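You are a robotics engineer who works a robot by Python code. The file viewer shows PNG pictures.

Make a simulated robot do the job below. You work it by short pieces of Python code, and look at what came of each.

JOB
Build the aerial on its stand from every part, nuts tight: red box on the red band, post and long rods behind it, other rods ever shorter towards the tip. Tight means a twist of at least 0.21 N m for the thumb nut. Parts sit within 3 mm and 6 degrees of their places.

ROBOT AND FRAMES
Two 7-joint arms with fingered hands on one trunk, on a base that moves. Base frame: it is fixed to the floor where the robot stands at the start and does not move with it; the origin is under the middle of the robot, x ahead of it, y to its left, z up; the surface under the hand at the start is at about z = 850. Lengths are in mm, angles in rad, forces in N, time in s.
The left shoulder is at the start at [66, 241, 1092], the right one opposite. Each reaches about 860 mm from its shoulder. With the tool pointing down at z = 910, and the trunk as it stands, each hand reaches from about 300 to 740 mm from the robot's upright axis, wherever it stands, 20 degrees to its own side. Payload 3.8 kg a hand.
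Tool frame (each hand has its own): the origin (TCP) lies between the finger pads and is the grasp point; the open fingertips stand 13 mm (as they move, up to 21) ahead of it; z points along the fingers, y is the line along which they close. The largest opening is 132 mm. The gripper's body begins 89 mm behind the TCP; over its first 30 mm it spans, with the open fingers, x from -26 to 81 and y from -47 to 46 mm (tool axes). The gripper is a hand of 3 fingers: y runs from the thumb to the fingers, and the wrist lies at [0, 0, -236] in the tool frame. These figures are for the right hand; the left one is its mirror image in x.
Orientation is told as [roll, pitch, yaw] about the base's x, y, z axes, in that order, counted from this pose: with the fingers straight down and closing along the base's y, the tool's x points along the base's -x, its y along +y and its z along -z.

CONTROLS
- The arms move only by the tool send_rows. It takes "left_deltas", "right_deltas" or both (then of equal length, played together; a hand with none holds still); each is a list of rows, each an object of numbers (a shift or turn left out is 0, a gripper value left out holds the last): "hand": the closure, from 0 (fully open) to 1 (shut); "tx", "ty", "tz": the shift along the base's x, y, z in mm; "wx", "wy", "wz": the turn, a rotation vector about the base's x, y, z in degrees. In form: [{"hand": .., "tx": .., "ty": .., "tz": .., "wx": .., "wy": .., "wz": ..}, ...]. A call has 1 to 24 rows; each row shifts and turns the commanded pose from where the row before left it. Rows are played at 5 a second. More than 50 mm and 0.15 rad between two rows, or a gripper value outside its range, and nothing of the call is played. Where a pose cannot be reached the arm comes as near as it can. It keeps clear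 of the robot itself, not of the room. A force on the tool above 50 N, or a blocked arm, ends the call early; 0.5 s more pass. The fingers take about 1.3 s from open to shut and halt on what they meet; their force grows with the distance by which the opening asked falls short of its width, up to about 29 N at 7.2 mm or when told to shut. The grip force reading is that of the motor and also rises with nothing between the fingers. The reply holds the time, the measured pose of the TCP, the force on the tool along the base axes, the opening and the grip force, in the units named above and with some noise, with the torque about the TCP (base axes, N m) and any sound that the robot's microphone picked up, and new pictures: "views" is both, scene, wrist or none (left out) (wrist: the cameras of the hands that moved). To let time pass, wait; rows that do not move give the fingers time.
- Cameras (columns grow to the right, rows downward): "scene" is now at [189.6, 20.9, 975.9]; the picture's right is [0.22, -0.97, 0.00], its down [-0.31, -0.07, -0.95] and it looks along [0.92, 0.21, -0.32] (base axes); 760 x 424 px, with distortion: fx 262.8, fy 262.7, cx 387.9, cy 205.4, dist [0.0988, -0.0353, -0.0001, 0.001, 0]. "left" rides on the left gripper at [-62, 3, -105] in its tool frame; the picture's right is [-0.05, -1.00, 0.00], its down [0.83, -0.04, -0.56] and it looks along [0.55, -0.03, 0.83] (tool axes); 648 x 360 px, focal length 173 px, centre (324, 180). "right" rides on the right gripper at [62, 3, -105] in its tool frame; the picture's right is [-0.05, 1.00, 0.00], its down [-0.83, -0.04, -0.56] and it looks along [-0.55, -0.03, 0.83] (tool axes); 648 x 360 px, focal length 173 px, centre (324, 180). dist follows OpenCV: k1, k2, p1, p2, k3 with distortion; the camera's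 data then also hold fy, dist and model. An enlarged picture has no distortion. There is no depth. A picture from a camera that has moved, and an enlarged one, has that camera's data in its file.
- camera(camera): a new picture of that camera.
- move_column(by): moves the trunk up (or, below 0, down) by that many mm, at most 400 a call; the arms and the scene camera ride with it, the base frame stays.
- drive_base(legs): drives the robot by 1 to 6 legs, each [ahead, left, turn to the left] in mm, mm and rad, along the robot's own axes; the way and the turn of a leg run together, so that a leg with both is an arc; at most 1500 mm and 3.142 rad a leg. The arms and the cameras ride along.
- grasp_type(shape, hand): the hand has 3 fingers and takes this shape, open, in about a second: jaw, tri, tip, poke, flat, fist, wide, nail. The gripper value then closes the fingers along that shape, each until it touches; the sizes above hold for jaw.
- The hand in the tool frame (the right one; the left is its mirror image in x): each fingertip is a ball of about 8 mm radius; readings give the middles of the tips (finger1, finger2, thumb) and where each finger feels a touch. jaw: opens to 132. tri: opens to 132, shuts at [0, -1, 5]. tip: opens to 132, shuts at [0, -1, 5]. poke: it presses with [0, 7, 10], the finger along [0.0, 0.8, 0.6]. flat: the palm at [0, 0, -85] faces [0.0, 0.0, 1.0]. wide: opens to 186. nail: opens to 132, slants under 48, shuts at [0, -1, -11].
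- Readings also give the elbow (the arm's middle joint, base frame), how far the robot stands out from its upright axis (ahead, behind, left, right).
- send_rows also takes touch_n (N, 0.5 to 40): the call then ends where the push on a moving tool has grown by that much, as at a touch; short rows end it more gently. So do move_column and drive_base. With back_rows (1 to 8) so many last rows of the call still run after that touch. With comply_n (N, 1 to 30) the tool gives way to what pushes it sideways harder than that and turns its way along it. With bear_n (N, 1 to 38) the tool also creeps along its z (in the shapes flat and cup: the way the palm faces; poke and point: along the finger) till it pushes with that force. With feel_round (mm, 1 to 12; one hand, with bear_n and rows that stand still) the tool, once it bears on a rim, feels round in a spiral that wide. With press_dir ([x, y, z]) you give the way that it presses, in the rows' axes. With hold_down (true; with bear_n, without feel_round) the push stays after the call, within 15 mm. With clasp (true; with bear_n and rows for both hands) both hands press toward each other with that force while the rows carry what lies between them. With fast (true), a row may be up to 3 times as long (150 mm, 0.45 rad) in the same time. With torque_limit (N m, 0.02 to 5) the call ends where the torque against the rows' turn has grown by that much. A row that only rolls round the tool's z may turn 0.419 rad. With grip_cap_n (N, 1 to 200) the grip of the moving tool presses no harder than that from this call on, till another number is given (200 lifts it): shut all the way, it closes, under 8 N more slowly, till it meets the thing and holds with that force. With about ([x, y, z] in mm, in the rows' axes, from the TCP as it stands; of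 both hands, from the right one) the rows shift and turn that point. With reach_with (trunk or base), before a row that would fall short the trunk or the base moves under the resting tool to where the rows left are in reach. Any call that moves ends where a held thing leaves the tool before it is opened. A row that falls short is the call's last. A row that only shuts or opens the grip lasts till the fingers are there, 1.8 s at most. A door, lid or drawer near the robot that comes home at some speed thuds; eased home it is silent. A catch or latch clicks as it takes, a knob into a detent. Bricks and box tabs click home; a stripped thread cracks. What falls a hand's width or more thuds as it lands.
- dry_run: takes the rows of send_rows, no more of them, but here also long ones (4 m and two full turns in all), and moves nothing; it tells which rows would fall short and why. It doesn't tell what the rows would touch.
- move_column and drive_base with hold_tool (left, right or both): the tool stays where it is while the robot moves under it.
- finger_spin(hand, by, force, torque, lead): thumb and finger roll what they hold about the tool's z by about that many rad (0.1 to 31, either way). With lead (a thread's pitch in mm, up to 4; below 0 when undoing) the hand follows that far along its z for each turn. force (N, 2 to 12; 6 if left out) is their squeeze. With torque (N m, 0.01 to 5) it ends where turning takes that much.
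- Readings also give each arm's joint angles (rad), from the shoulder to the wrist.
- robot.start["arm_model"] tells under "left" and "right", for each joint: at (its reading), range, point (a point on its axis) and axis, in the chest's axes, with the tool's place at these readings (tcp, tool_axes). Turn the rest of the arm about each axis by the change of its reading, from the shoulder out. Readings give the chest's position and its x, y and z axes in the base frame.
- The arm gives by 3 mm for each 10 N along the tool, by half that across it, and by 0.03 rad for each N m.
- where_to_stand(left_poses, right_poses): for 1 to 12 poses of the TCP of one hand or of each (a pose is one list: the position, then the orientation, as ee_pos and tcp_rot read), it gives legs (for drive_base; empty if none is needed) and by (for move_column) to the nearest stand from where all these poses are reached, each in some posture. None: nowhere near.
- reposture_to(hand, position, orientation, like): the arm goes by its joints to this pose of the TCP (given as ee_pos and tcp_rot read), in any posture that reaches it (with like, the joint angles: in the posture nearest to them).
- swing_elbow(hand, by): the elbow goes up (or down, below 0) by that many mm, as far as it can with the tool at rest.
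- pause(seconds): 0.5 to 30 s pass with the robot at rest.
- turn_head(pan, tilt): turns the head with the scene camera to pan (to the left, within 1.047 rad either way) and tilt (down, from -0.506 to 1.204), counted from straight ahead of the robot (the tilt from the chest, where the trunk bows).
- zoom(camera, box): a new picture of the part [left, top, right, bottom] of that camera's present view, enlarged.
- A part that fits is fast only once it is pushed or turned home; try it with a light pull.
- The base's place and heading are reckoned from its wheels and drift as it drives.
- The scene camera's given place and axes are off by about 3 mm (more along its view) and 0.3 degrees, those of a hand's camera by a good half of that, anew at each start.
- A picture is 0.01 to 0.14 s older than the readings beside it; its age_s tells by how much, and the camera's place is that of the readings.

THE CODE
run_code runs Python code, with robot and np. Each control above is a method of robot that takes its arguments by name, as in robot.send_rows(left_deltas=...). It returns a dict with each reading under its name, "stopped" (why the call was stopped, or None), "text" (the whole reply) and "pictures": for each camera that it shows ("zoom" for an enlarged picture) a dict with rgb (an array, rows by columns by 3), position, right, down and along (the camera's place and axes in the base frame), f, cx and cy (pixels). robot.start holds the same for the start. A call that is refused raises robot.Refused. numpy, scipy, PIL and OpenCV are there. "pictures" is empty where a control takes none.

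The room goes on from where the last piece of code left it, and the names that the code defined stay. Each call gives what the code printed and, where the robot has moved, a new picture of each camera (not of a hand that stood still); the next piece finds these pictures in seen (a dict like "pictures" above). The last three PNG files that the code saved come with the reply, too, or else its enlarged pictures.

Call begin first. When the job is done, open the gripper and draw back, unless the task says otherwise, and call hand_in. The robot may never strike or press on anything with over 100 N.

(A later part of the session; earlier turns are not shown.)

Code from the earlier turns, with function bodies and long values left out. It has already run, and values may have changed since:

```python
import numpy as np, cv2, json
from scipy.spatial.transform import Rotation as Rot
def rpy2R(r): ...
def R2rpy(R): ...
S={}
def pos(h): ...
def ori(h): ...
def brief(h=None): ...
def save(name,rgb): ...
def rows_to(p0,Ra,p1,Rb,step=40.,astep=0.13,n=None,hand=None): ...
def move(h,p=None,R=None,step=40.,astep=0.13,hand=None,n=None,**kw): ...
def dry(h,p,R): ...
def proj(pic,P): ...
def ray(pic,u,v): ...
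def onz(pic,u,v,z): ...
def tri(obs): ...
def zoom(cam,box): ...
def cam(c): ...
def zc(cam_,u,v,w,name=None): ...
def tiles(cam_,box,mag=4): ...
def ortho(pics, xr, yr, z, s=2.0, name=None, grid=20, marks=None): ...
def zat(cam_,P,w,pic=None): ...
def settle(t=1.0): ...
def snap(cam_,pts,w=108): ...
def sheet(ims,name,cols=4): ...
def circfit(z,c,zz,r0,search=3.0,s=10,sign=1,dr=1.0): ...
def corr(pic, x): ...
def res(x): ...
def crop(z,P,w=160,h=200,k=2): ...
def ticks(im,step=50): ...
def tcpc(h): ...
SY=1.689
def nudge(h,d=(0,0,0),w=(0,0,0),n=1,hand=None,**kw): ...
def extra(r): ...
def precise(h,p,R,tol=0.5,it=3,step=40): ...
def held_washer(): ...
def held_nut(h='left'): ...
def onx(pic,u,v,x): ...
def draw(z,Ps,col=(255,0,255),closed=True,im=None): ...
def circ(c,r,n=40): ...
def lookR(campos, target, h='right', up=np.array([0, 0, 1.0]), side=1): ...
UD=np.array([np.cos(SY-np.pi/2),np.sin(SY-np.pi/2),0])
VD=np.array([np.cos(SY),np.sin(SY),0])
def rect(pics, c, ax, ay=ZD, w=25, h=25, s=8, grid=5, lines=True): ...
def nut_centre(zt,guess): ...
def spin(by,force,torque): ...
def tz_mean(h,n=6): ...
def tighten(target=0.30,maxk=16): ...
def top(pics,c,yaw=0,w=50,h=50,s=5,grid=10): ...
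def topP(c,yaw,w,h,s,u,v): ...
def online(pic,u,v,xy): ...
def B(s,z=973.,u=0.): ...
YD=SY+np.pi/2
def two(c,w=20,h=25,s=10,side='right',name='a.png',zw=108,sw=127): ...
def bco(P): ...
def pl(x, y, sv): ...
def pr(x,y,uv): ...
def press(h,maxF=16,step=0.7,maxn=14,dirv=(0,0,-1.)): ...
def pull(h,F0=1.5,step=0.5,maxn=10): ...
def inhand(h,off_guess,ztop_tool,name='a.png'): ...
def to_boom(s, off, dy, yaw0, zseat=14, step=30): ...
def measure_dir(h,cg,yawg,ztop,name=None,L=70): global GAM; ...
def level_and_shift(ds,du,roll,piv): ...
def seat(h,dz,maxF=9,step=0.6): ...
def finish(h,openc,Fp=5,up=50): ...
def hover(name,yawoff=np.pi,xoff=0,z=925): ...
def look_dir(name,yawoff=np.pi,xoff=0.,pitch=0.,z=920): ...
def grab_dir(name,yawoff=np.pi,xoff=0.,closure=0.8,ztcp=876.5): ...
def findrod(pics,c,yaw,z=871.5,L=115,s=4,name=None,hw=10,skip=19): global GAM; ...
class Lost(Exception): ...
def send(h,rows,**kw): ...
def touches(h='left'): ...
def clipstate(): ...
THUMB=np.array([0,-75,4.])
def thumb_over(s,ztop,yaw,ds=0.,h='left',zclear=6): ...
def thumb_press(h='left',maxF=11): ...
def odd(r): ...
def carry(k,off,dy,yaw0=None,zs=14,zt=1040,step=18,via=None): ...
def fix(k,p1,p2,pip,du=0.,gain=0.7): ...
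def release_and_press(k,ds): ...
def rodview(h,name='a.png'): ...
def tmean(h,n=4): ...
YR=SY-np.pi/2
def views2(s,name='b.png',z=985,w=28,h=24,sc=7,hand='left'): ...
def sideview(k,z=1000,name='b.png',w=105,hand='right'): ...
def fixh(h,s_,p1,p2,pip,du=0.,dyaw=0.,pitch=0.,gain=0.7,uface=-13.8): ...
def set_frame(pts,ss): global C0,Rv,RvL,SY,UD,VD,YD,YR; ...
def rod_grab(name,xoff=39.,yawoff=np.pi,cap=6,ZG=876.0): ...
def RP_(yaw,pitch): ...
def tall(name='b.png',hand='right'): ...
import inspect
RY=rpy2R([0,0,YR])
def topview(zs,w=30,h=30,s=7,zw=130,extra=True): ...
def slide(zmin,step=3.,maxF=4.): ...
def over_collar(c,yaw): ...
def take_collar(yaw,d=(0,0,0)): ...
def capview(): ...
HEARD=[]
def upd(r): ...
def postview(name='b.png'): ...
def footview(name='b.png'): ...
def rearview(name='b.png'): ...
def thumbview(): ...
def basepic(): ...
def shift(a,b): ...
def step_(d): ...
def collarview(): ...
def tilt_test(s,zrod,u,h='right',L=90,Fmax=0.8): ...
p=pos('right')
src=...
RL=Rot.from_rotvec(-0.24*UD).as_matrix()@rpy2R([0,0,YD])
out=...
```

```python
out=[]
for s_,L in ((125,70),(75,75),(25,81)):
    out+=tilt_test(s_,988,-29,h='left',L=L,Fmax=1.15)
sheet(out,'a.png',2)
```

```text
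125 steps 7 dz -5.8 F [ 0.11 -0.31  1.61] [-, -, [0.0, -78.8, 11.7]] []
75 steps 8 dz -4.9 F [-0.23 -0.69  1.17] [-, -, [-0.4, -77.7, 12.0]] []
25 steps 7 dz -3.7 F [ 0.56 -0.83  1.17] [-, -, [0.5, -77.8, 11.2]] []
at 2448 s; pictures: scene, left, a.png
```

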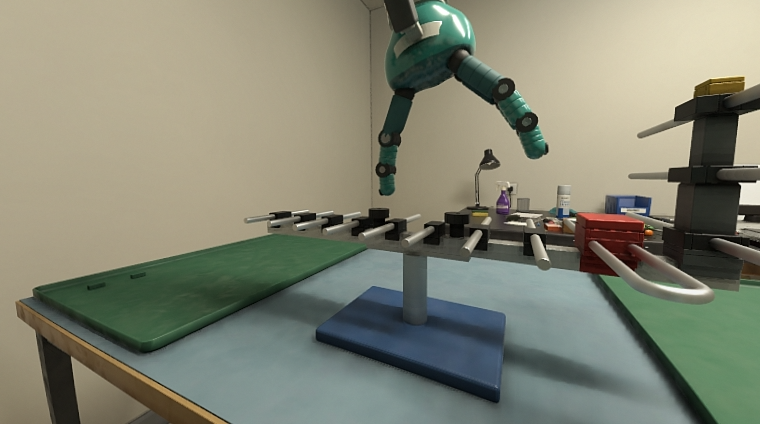

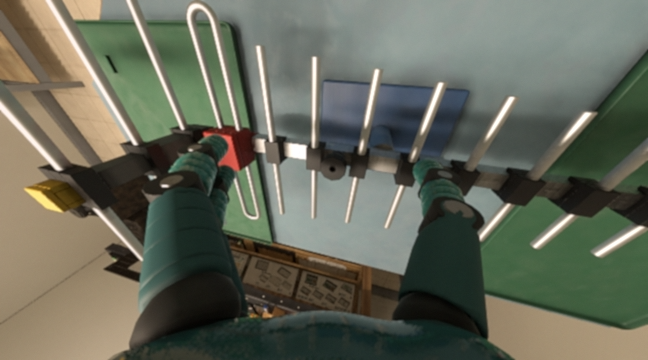

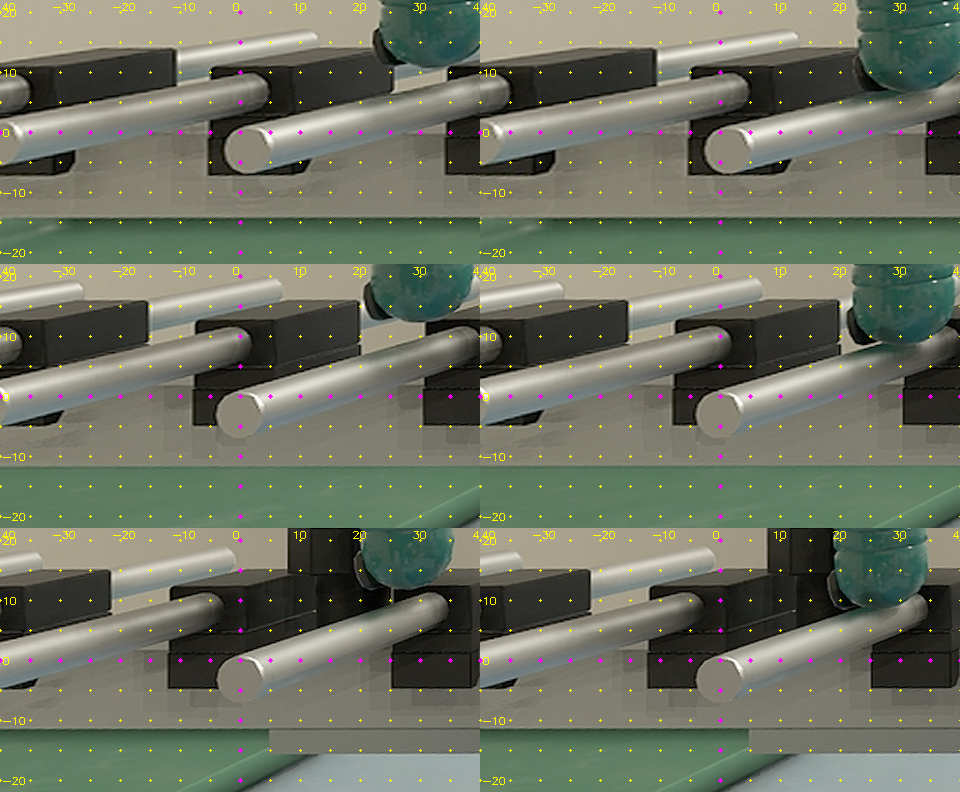

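```python
RLd=rpy2R([0,0,SY])
print(dry('left',B(-175,1005),RLd))
p=pos('left');r=move('left',[p[0],p[1],1090],ori('left'),step=25)
r=move('left',B(-60,1090),RLd,step=20,astep=0.12)
send('left',[{'hand':0.57}])
upd(robot.turn_head(pan=-0.2,tilt=0.0))
r=move('left',B(-150,1060),RLd,step=15,touch_n=3);settle(0.6)
print(bco(tcpc('left')),S['left_finger_gap'],pos('right'))
sA=zat('scene',B(-190,1090),330);save('b.png',rect(sA,B(-190,1085),-VD,w=90,h=100,s=4,grid=10))
pA=snap('left',[B(-175,1004)],200)[0];save('a.png',top(pA,B(-175,1004),YR,w=40,h=40,s=7,grid=5))
```

```text
every row is in reach
left fingertips at the last pose, as now bent (base frame): [[460.0, 13.0, 999.0], [463.0, -11.0, 999.0], [609.0, 19.0, 1001.0]]
[  -0.8  -152.58   88.33] 56.9 [ 479.7 -330.2 1131.2]
at 2461 s; pictures: scene, left, b.png, a.png
```

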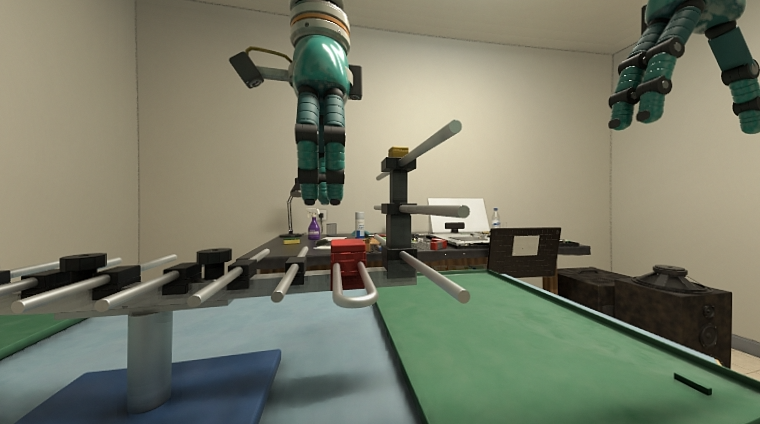

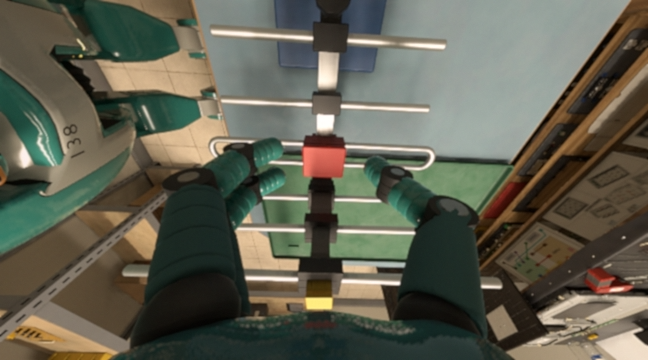

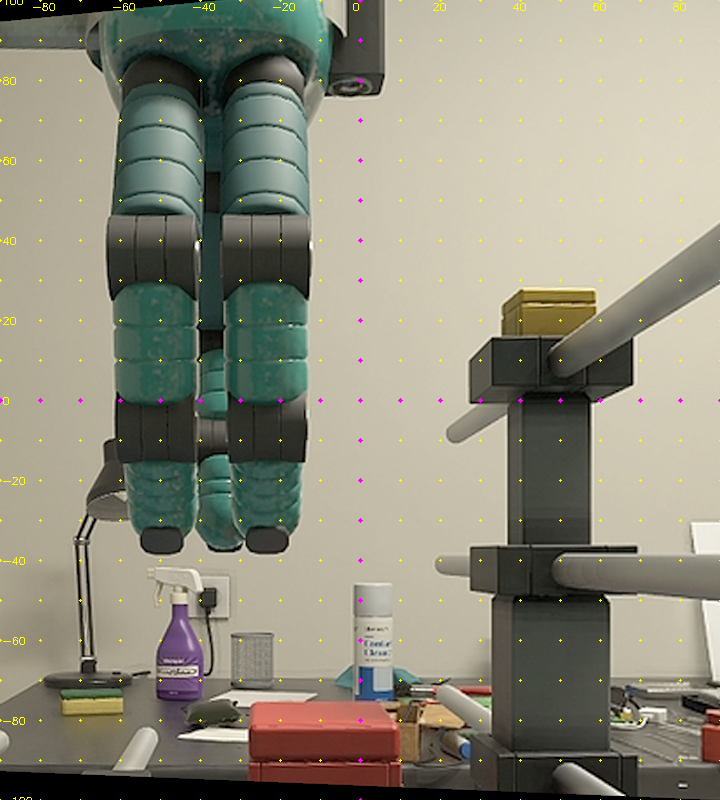

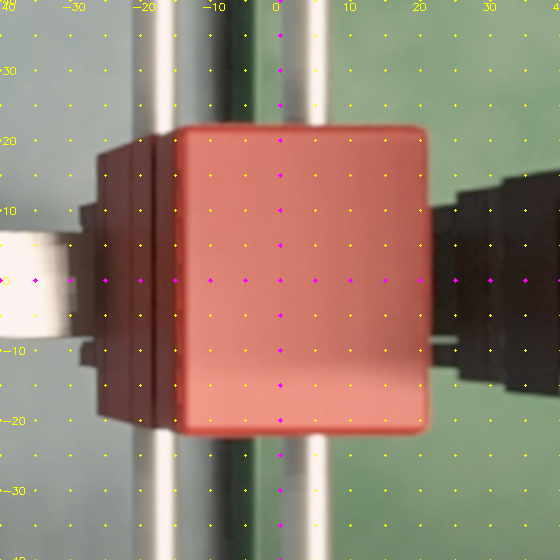

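```python
RLe=Rot.from_rotvec(-0.16*UD).as_matrix()@RLd
r=move('left',B(-155,1045),RLe,step=10,touch_n=3)
r=move('left',B(-175,1025),RLe,step=8,touch_n=3);settle(0.6)
def lidview():
    print(bco(tcpc('left')),S['left_finger_gap'],S['left_mean force'])
    sA=zat('scene',B(-190,1070),300);save('b.png',rect(sA,B(-190,1065),-VD,w=70,h=90,s=4.5,grid=10))
    pA=snap('left',[B(-175,1007)],260)[0];save('a.png',top(pA,B(-175,1007),YR,w=35,h=45,s=6,grid=5))
lidview()
```

```text
[  -0.49 -177.12   53.75] 56.9 [0.3, -0.08, 0.39]
at 2464 s; pictures: scene, left, b.png, a.png
```

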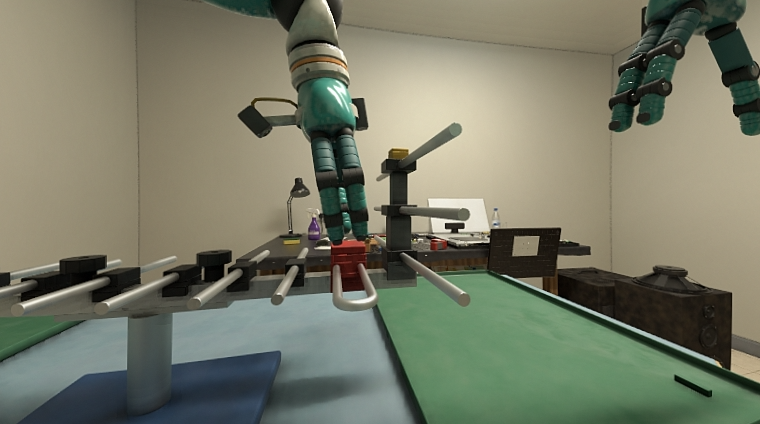

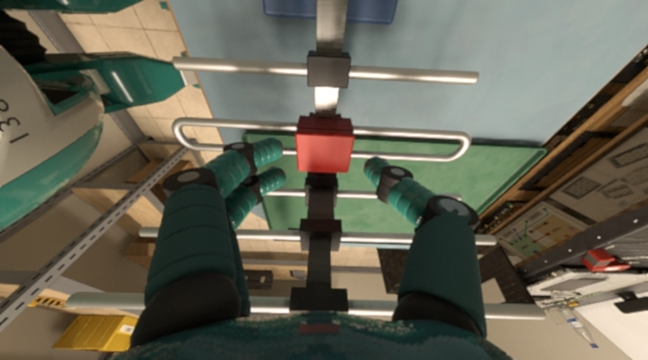

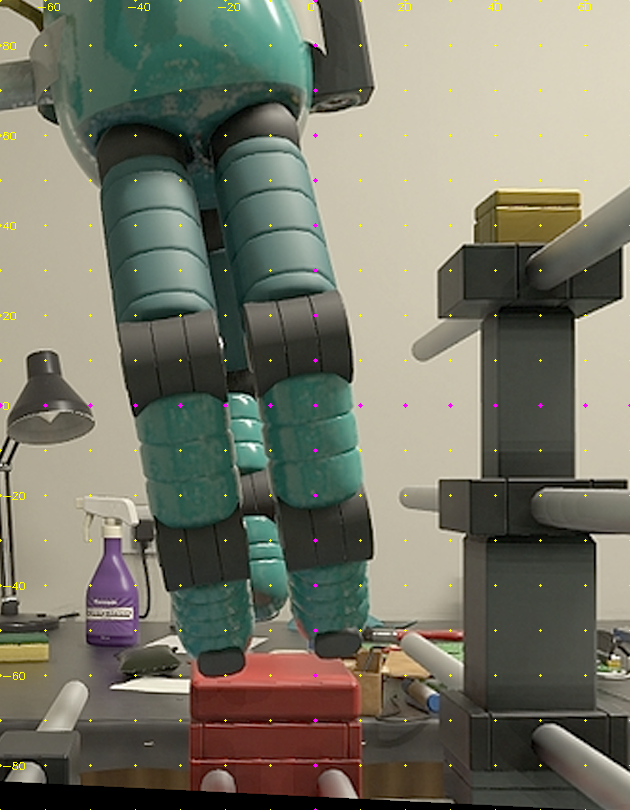

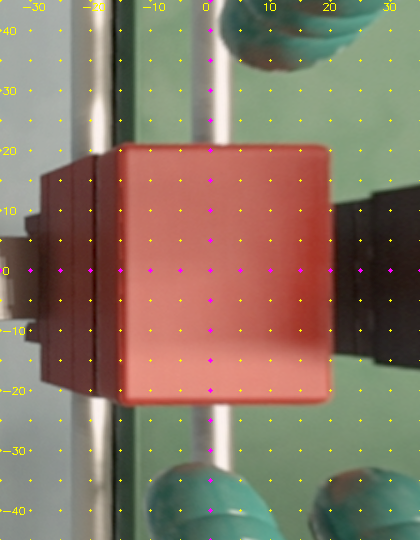

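```python
n0=len(HEARD)
t=tcpc('left');r=nudge('left',[0,0,1007-t[2]],n=10,touch_n=1.5);settle(0.7);print(bco(tcpc('left')),S['left_mean force'])
send('left',[{'hand':0.63}]);settle(0.5)
r=send('left',[{'hand':1.0}],grip_cap_n=4);settle(1.0);print(S['left_finger_gap'],S['left_finger_force'],touches('left'),S['left_mean force'])
def lidpic(): return rect(zat('scene',B(-178,1000),127),B(-178,1000,-22),-VD,w=30,h=22,s=8)
A=lidpic();z0=tcpc('left')[2];held=False
for k in range(10):
    if len(HEARD)>n0: break
    r=nudge('left',[0,0,0.5]);r=settle(0.7);F=np.array(S['left_mean force']);t=tcpc('left');print(round(t[2],1),F)
    if F[2]<-1.5: held=True;break
    if t[2]>z0+3.5: break
Bp=lidpic()
if held and len(HEARD)==n0:
    r=upd(robot.send_rows(left_deltas=[{'hand':0.55}]));print(r['stopped']);settle(1.0)
print(held,HEARD[n0:]);sheet([A,Bp],'a.png',2)
```

```text
[   0.87 -174.97   32.25] [0.17, -0.14, 0.3]
40.4 3.7 [[-12.4, 22.5, 6.4], [11.6, 22.9, 5.4], [0.0, -21.3, 4.5]] [-0.9, -0.26, -0.06]
1005.3 [-1.35  0.13 -0.06]
1005.8 [-0.66 -0.07 -0.11]
1005.7 [-0.52 -0.35 -0.32]
1006.4 [-0.48  0.15 -0.66]
1007.4 [-0.65  0.24 -2.41]
None
True []
at 2479 s; pictures: scene, left, a.png
```

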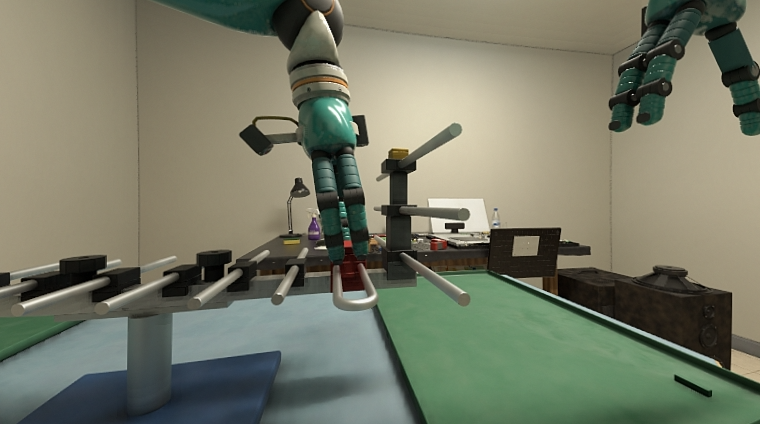

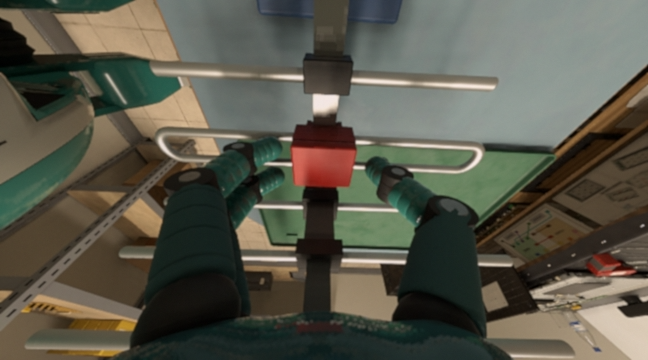

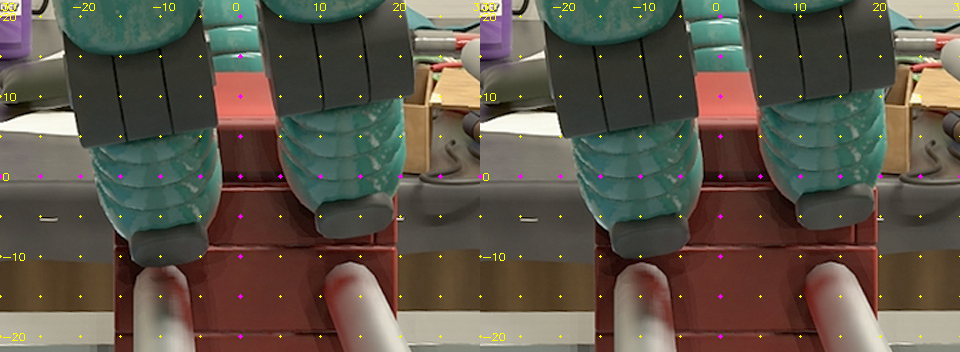

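```python
r=nudge('left',-RLe[:,2]*70,n=7)
r=move('left',B(-60,1130),RLd,step=20)
send('left',[{'hand':0.0}])
r=move('left',[400,480,1130],rpy2R([0,0,YD]),step=30,astep=0.12)
r=move('right',[480,-300,1225],RY,step=30)
r=move('right',B(-270,1225,50),RY,step=25);settle(1.0)
T1=tiles('right',[250,0,480,260],4)
ims=[]
for z in (1092.3,1042.3,992.3):
    ims.append(top(T1,B(-235,z),YR,w=30,h=160,s=3,grid=10))
sheet(ims,'a.png',3);print(HEARD)
```

```text
[(1992.0, 'heard: snap'), (1993.0, 'heard: pop'), (2038.6, 'heard: snap'), (2046.3, 'heard: pop'), (2222.4, 'heard: snap')]
at 2492 s; pictures: scene, right, left, a.png
```

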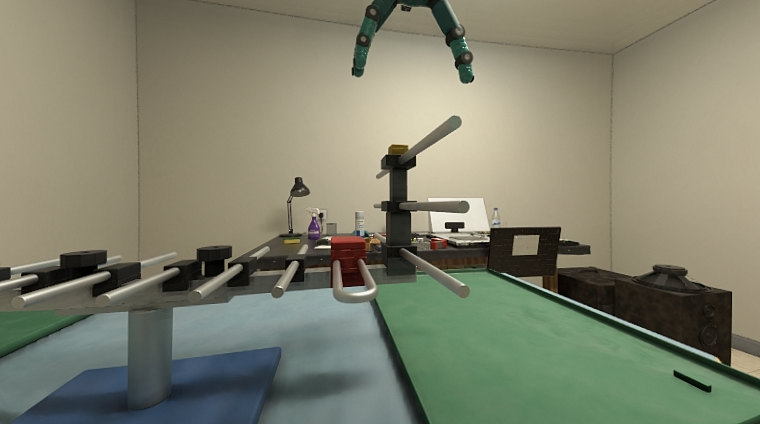

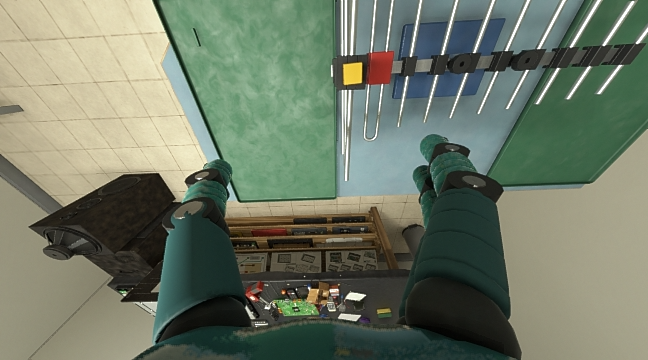

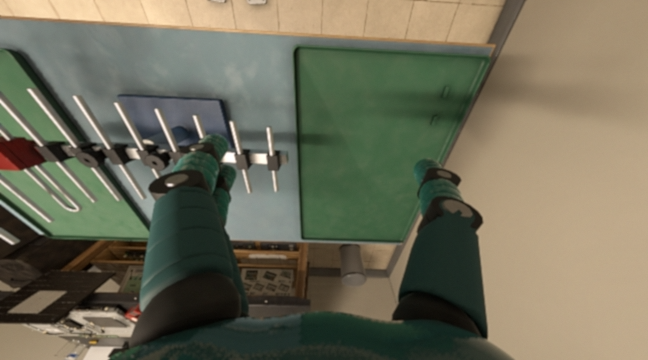

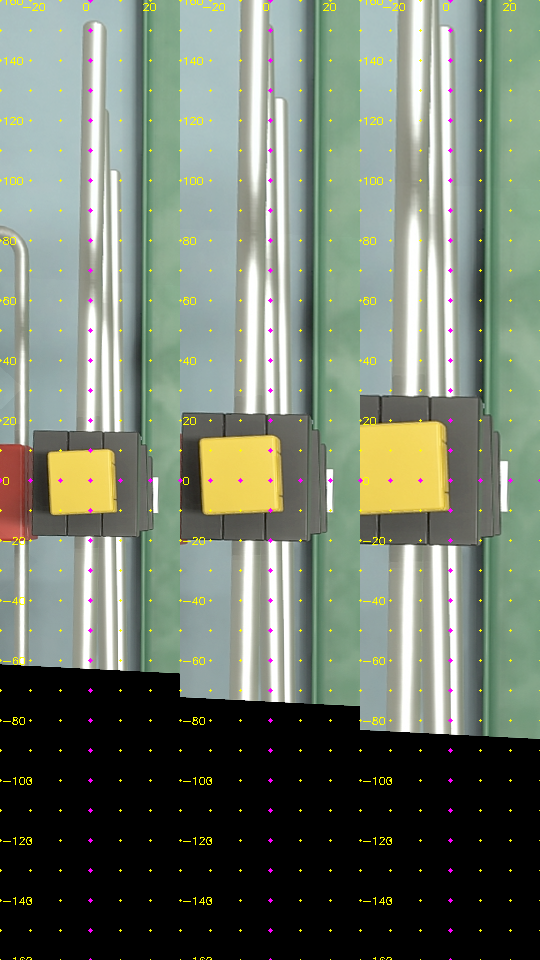

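```python
r=move('right',[470,-320,1200],RY,step=30)
r=move('right',[400,-380,1120],RY,step=30)
upd(robot.turn_head(pan=0.3,tilt=0.15));settle(3.0)
print(pos('left'),pos('right'),S['left_finger_gap'],S['right_finger_gap'],S['left_mean force'],S['right_mean force'],HEARD[-1])
T=tiles('scene',[100,60,760,400],3)
save('a.png',rect(T,B(0,985),-VD,w=280,h=140,s=2.2,grid=0))
```

```text
[ 401.5  478.8 1131.3] [ 402.  -379.2 1121.4] 131.5 131.4 [-0.03, 0.02, -0.08] [-0.08, -0.03, 0.01] (2222.4, 'heard: snap')
at 2500 s; pictures: scene, right, a.png
```

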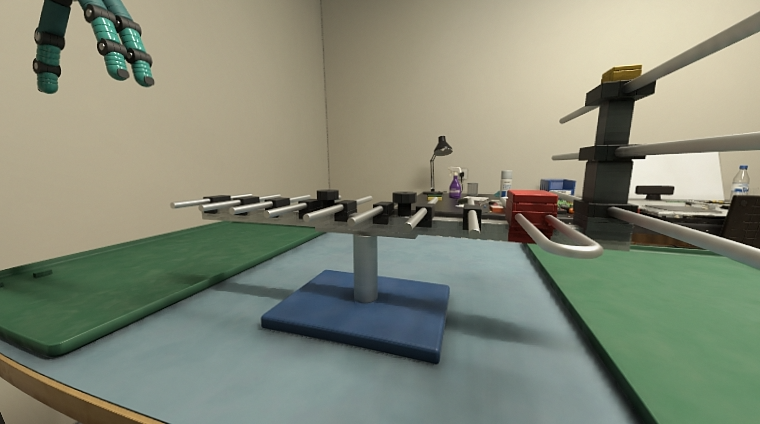

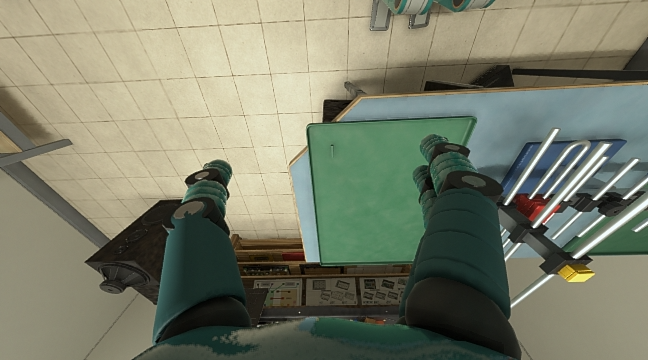

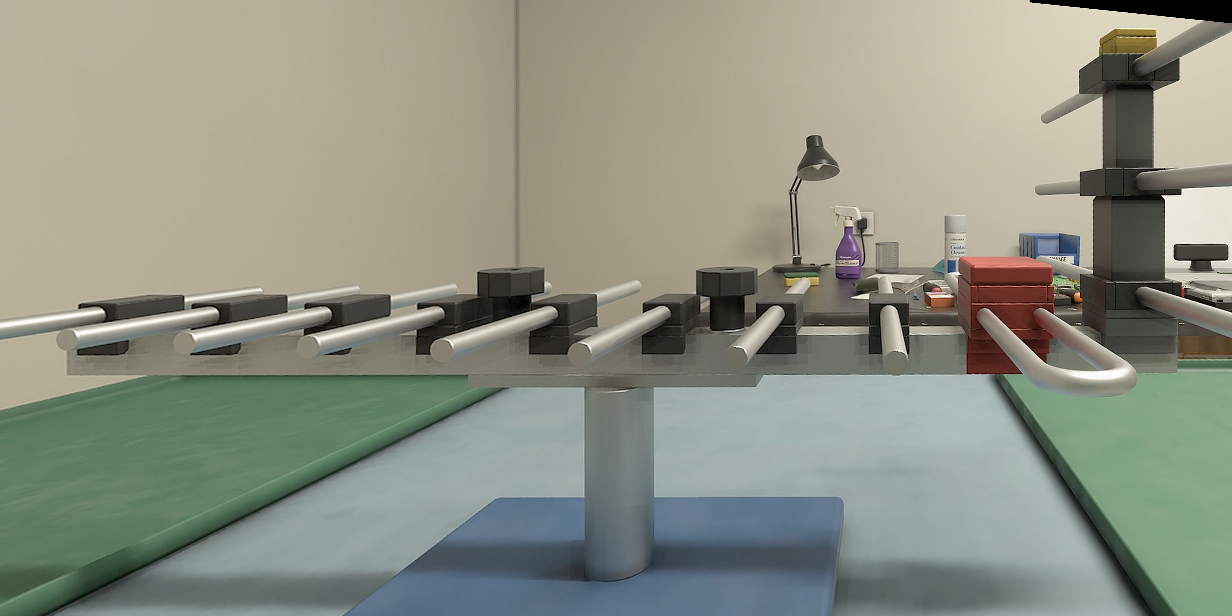

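Request:
hand_in()

```text
Handed in.
```

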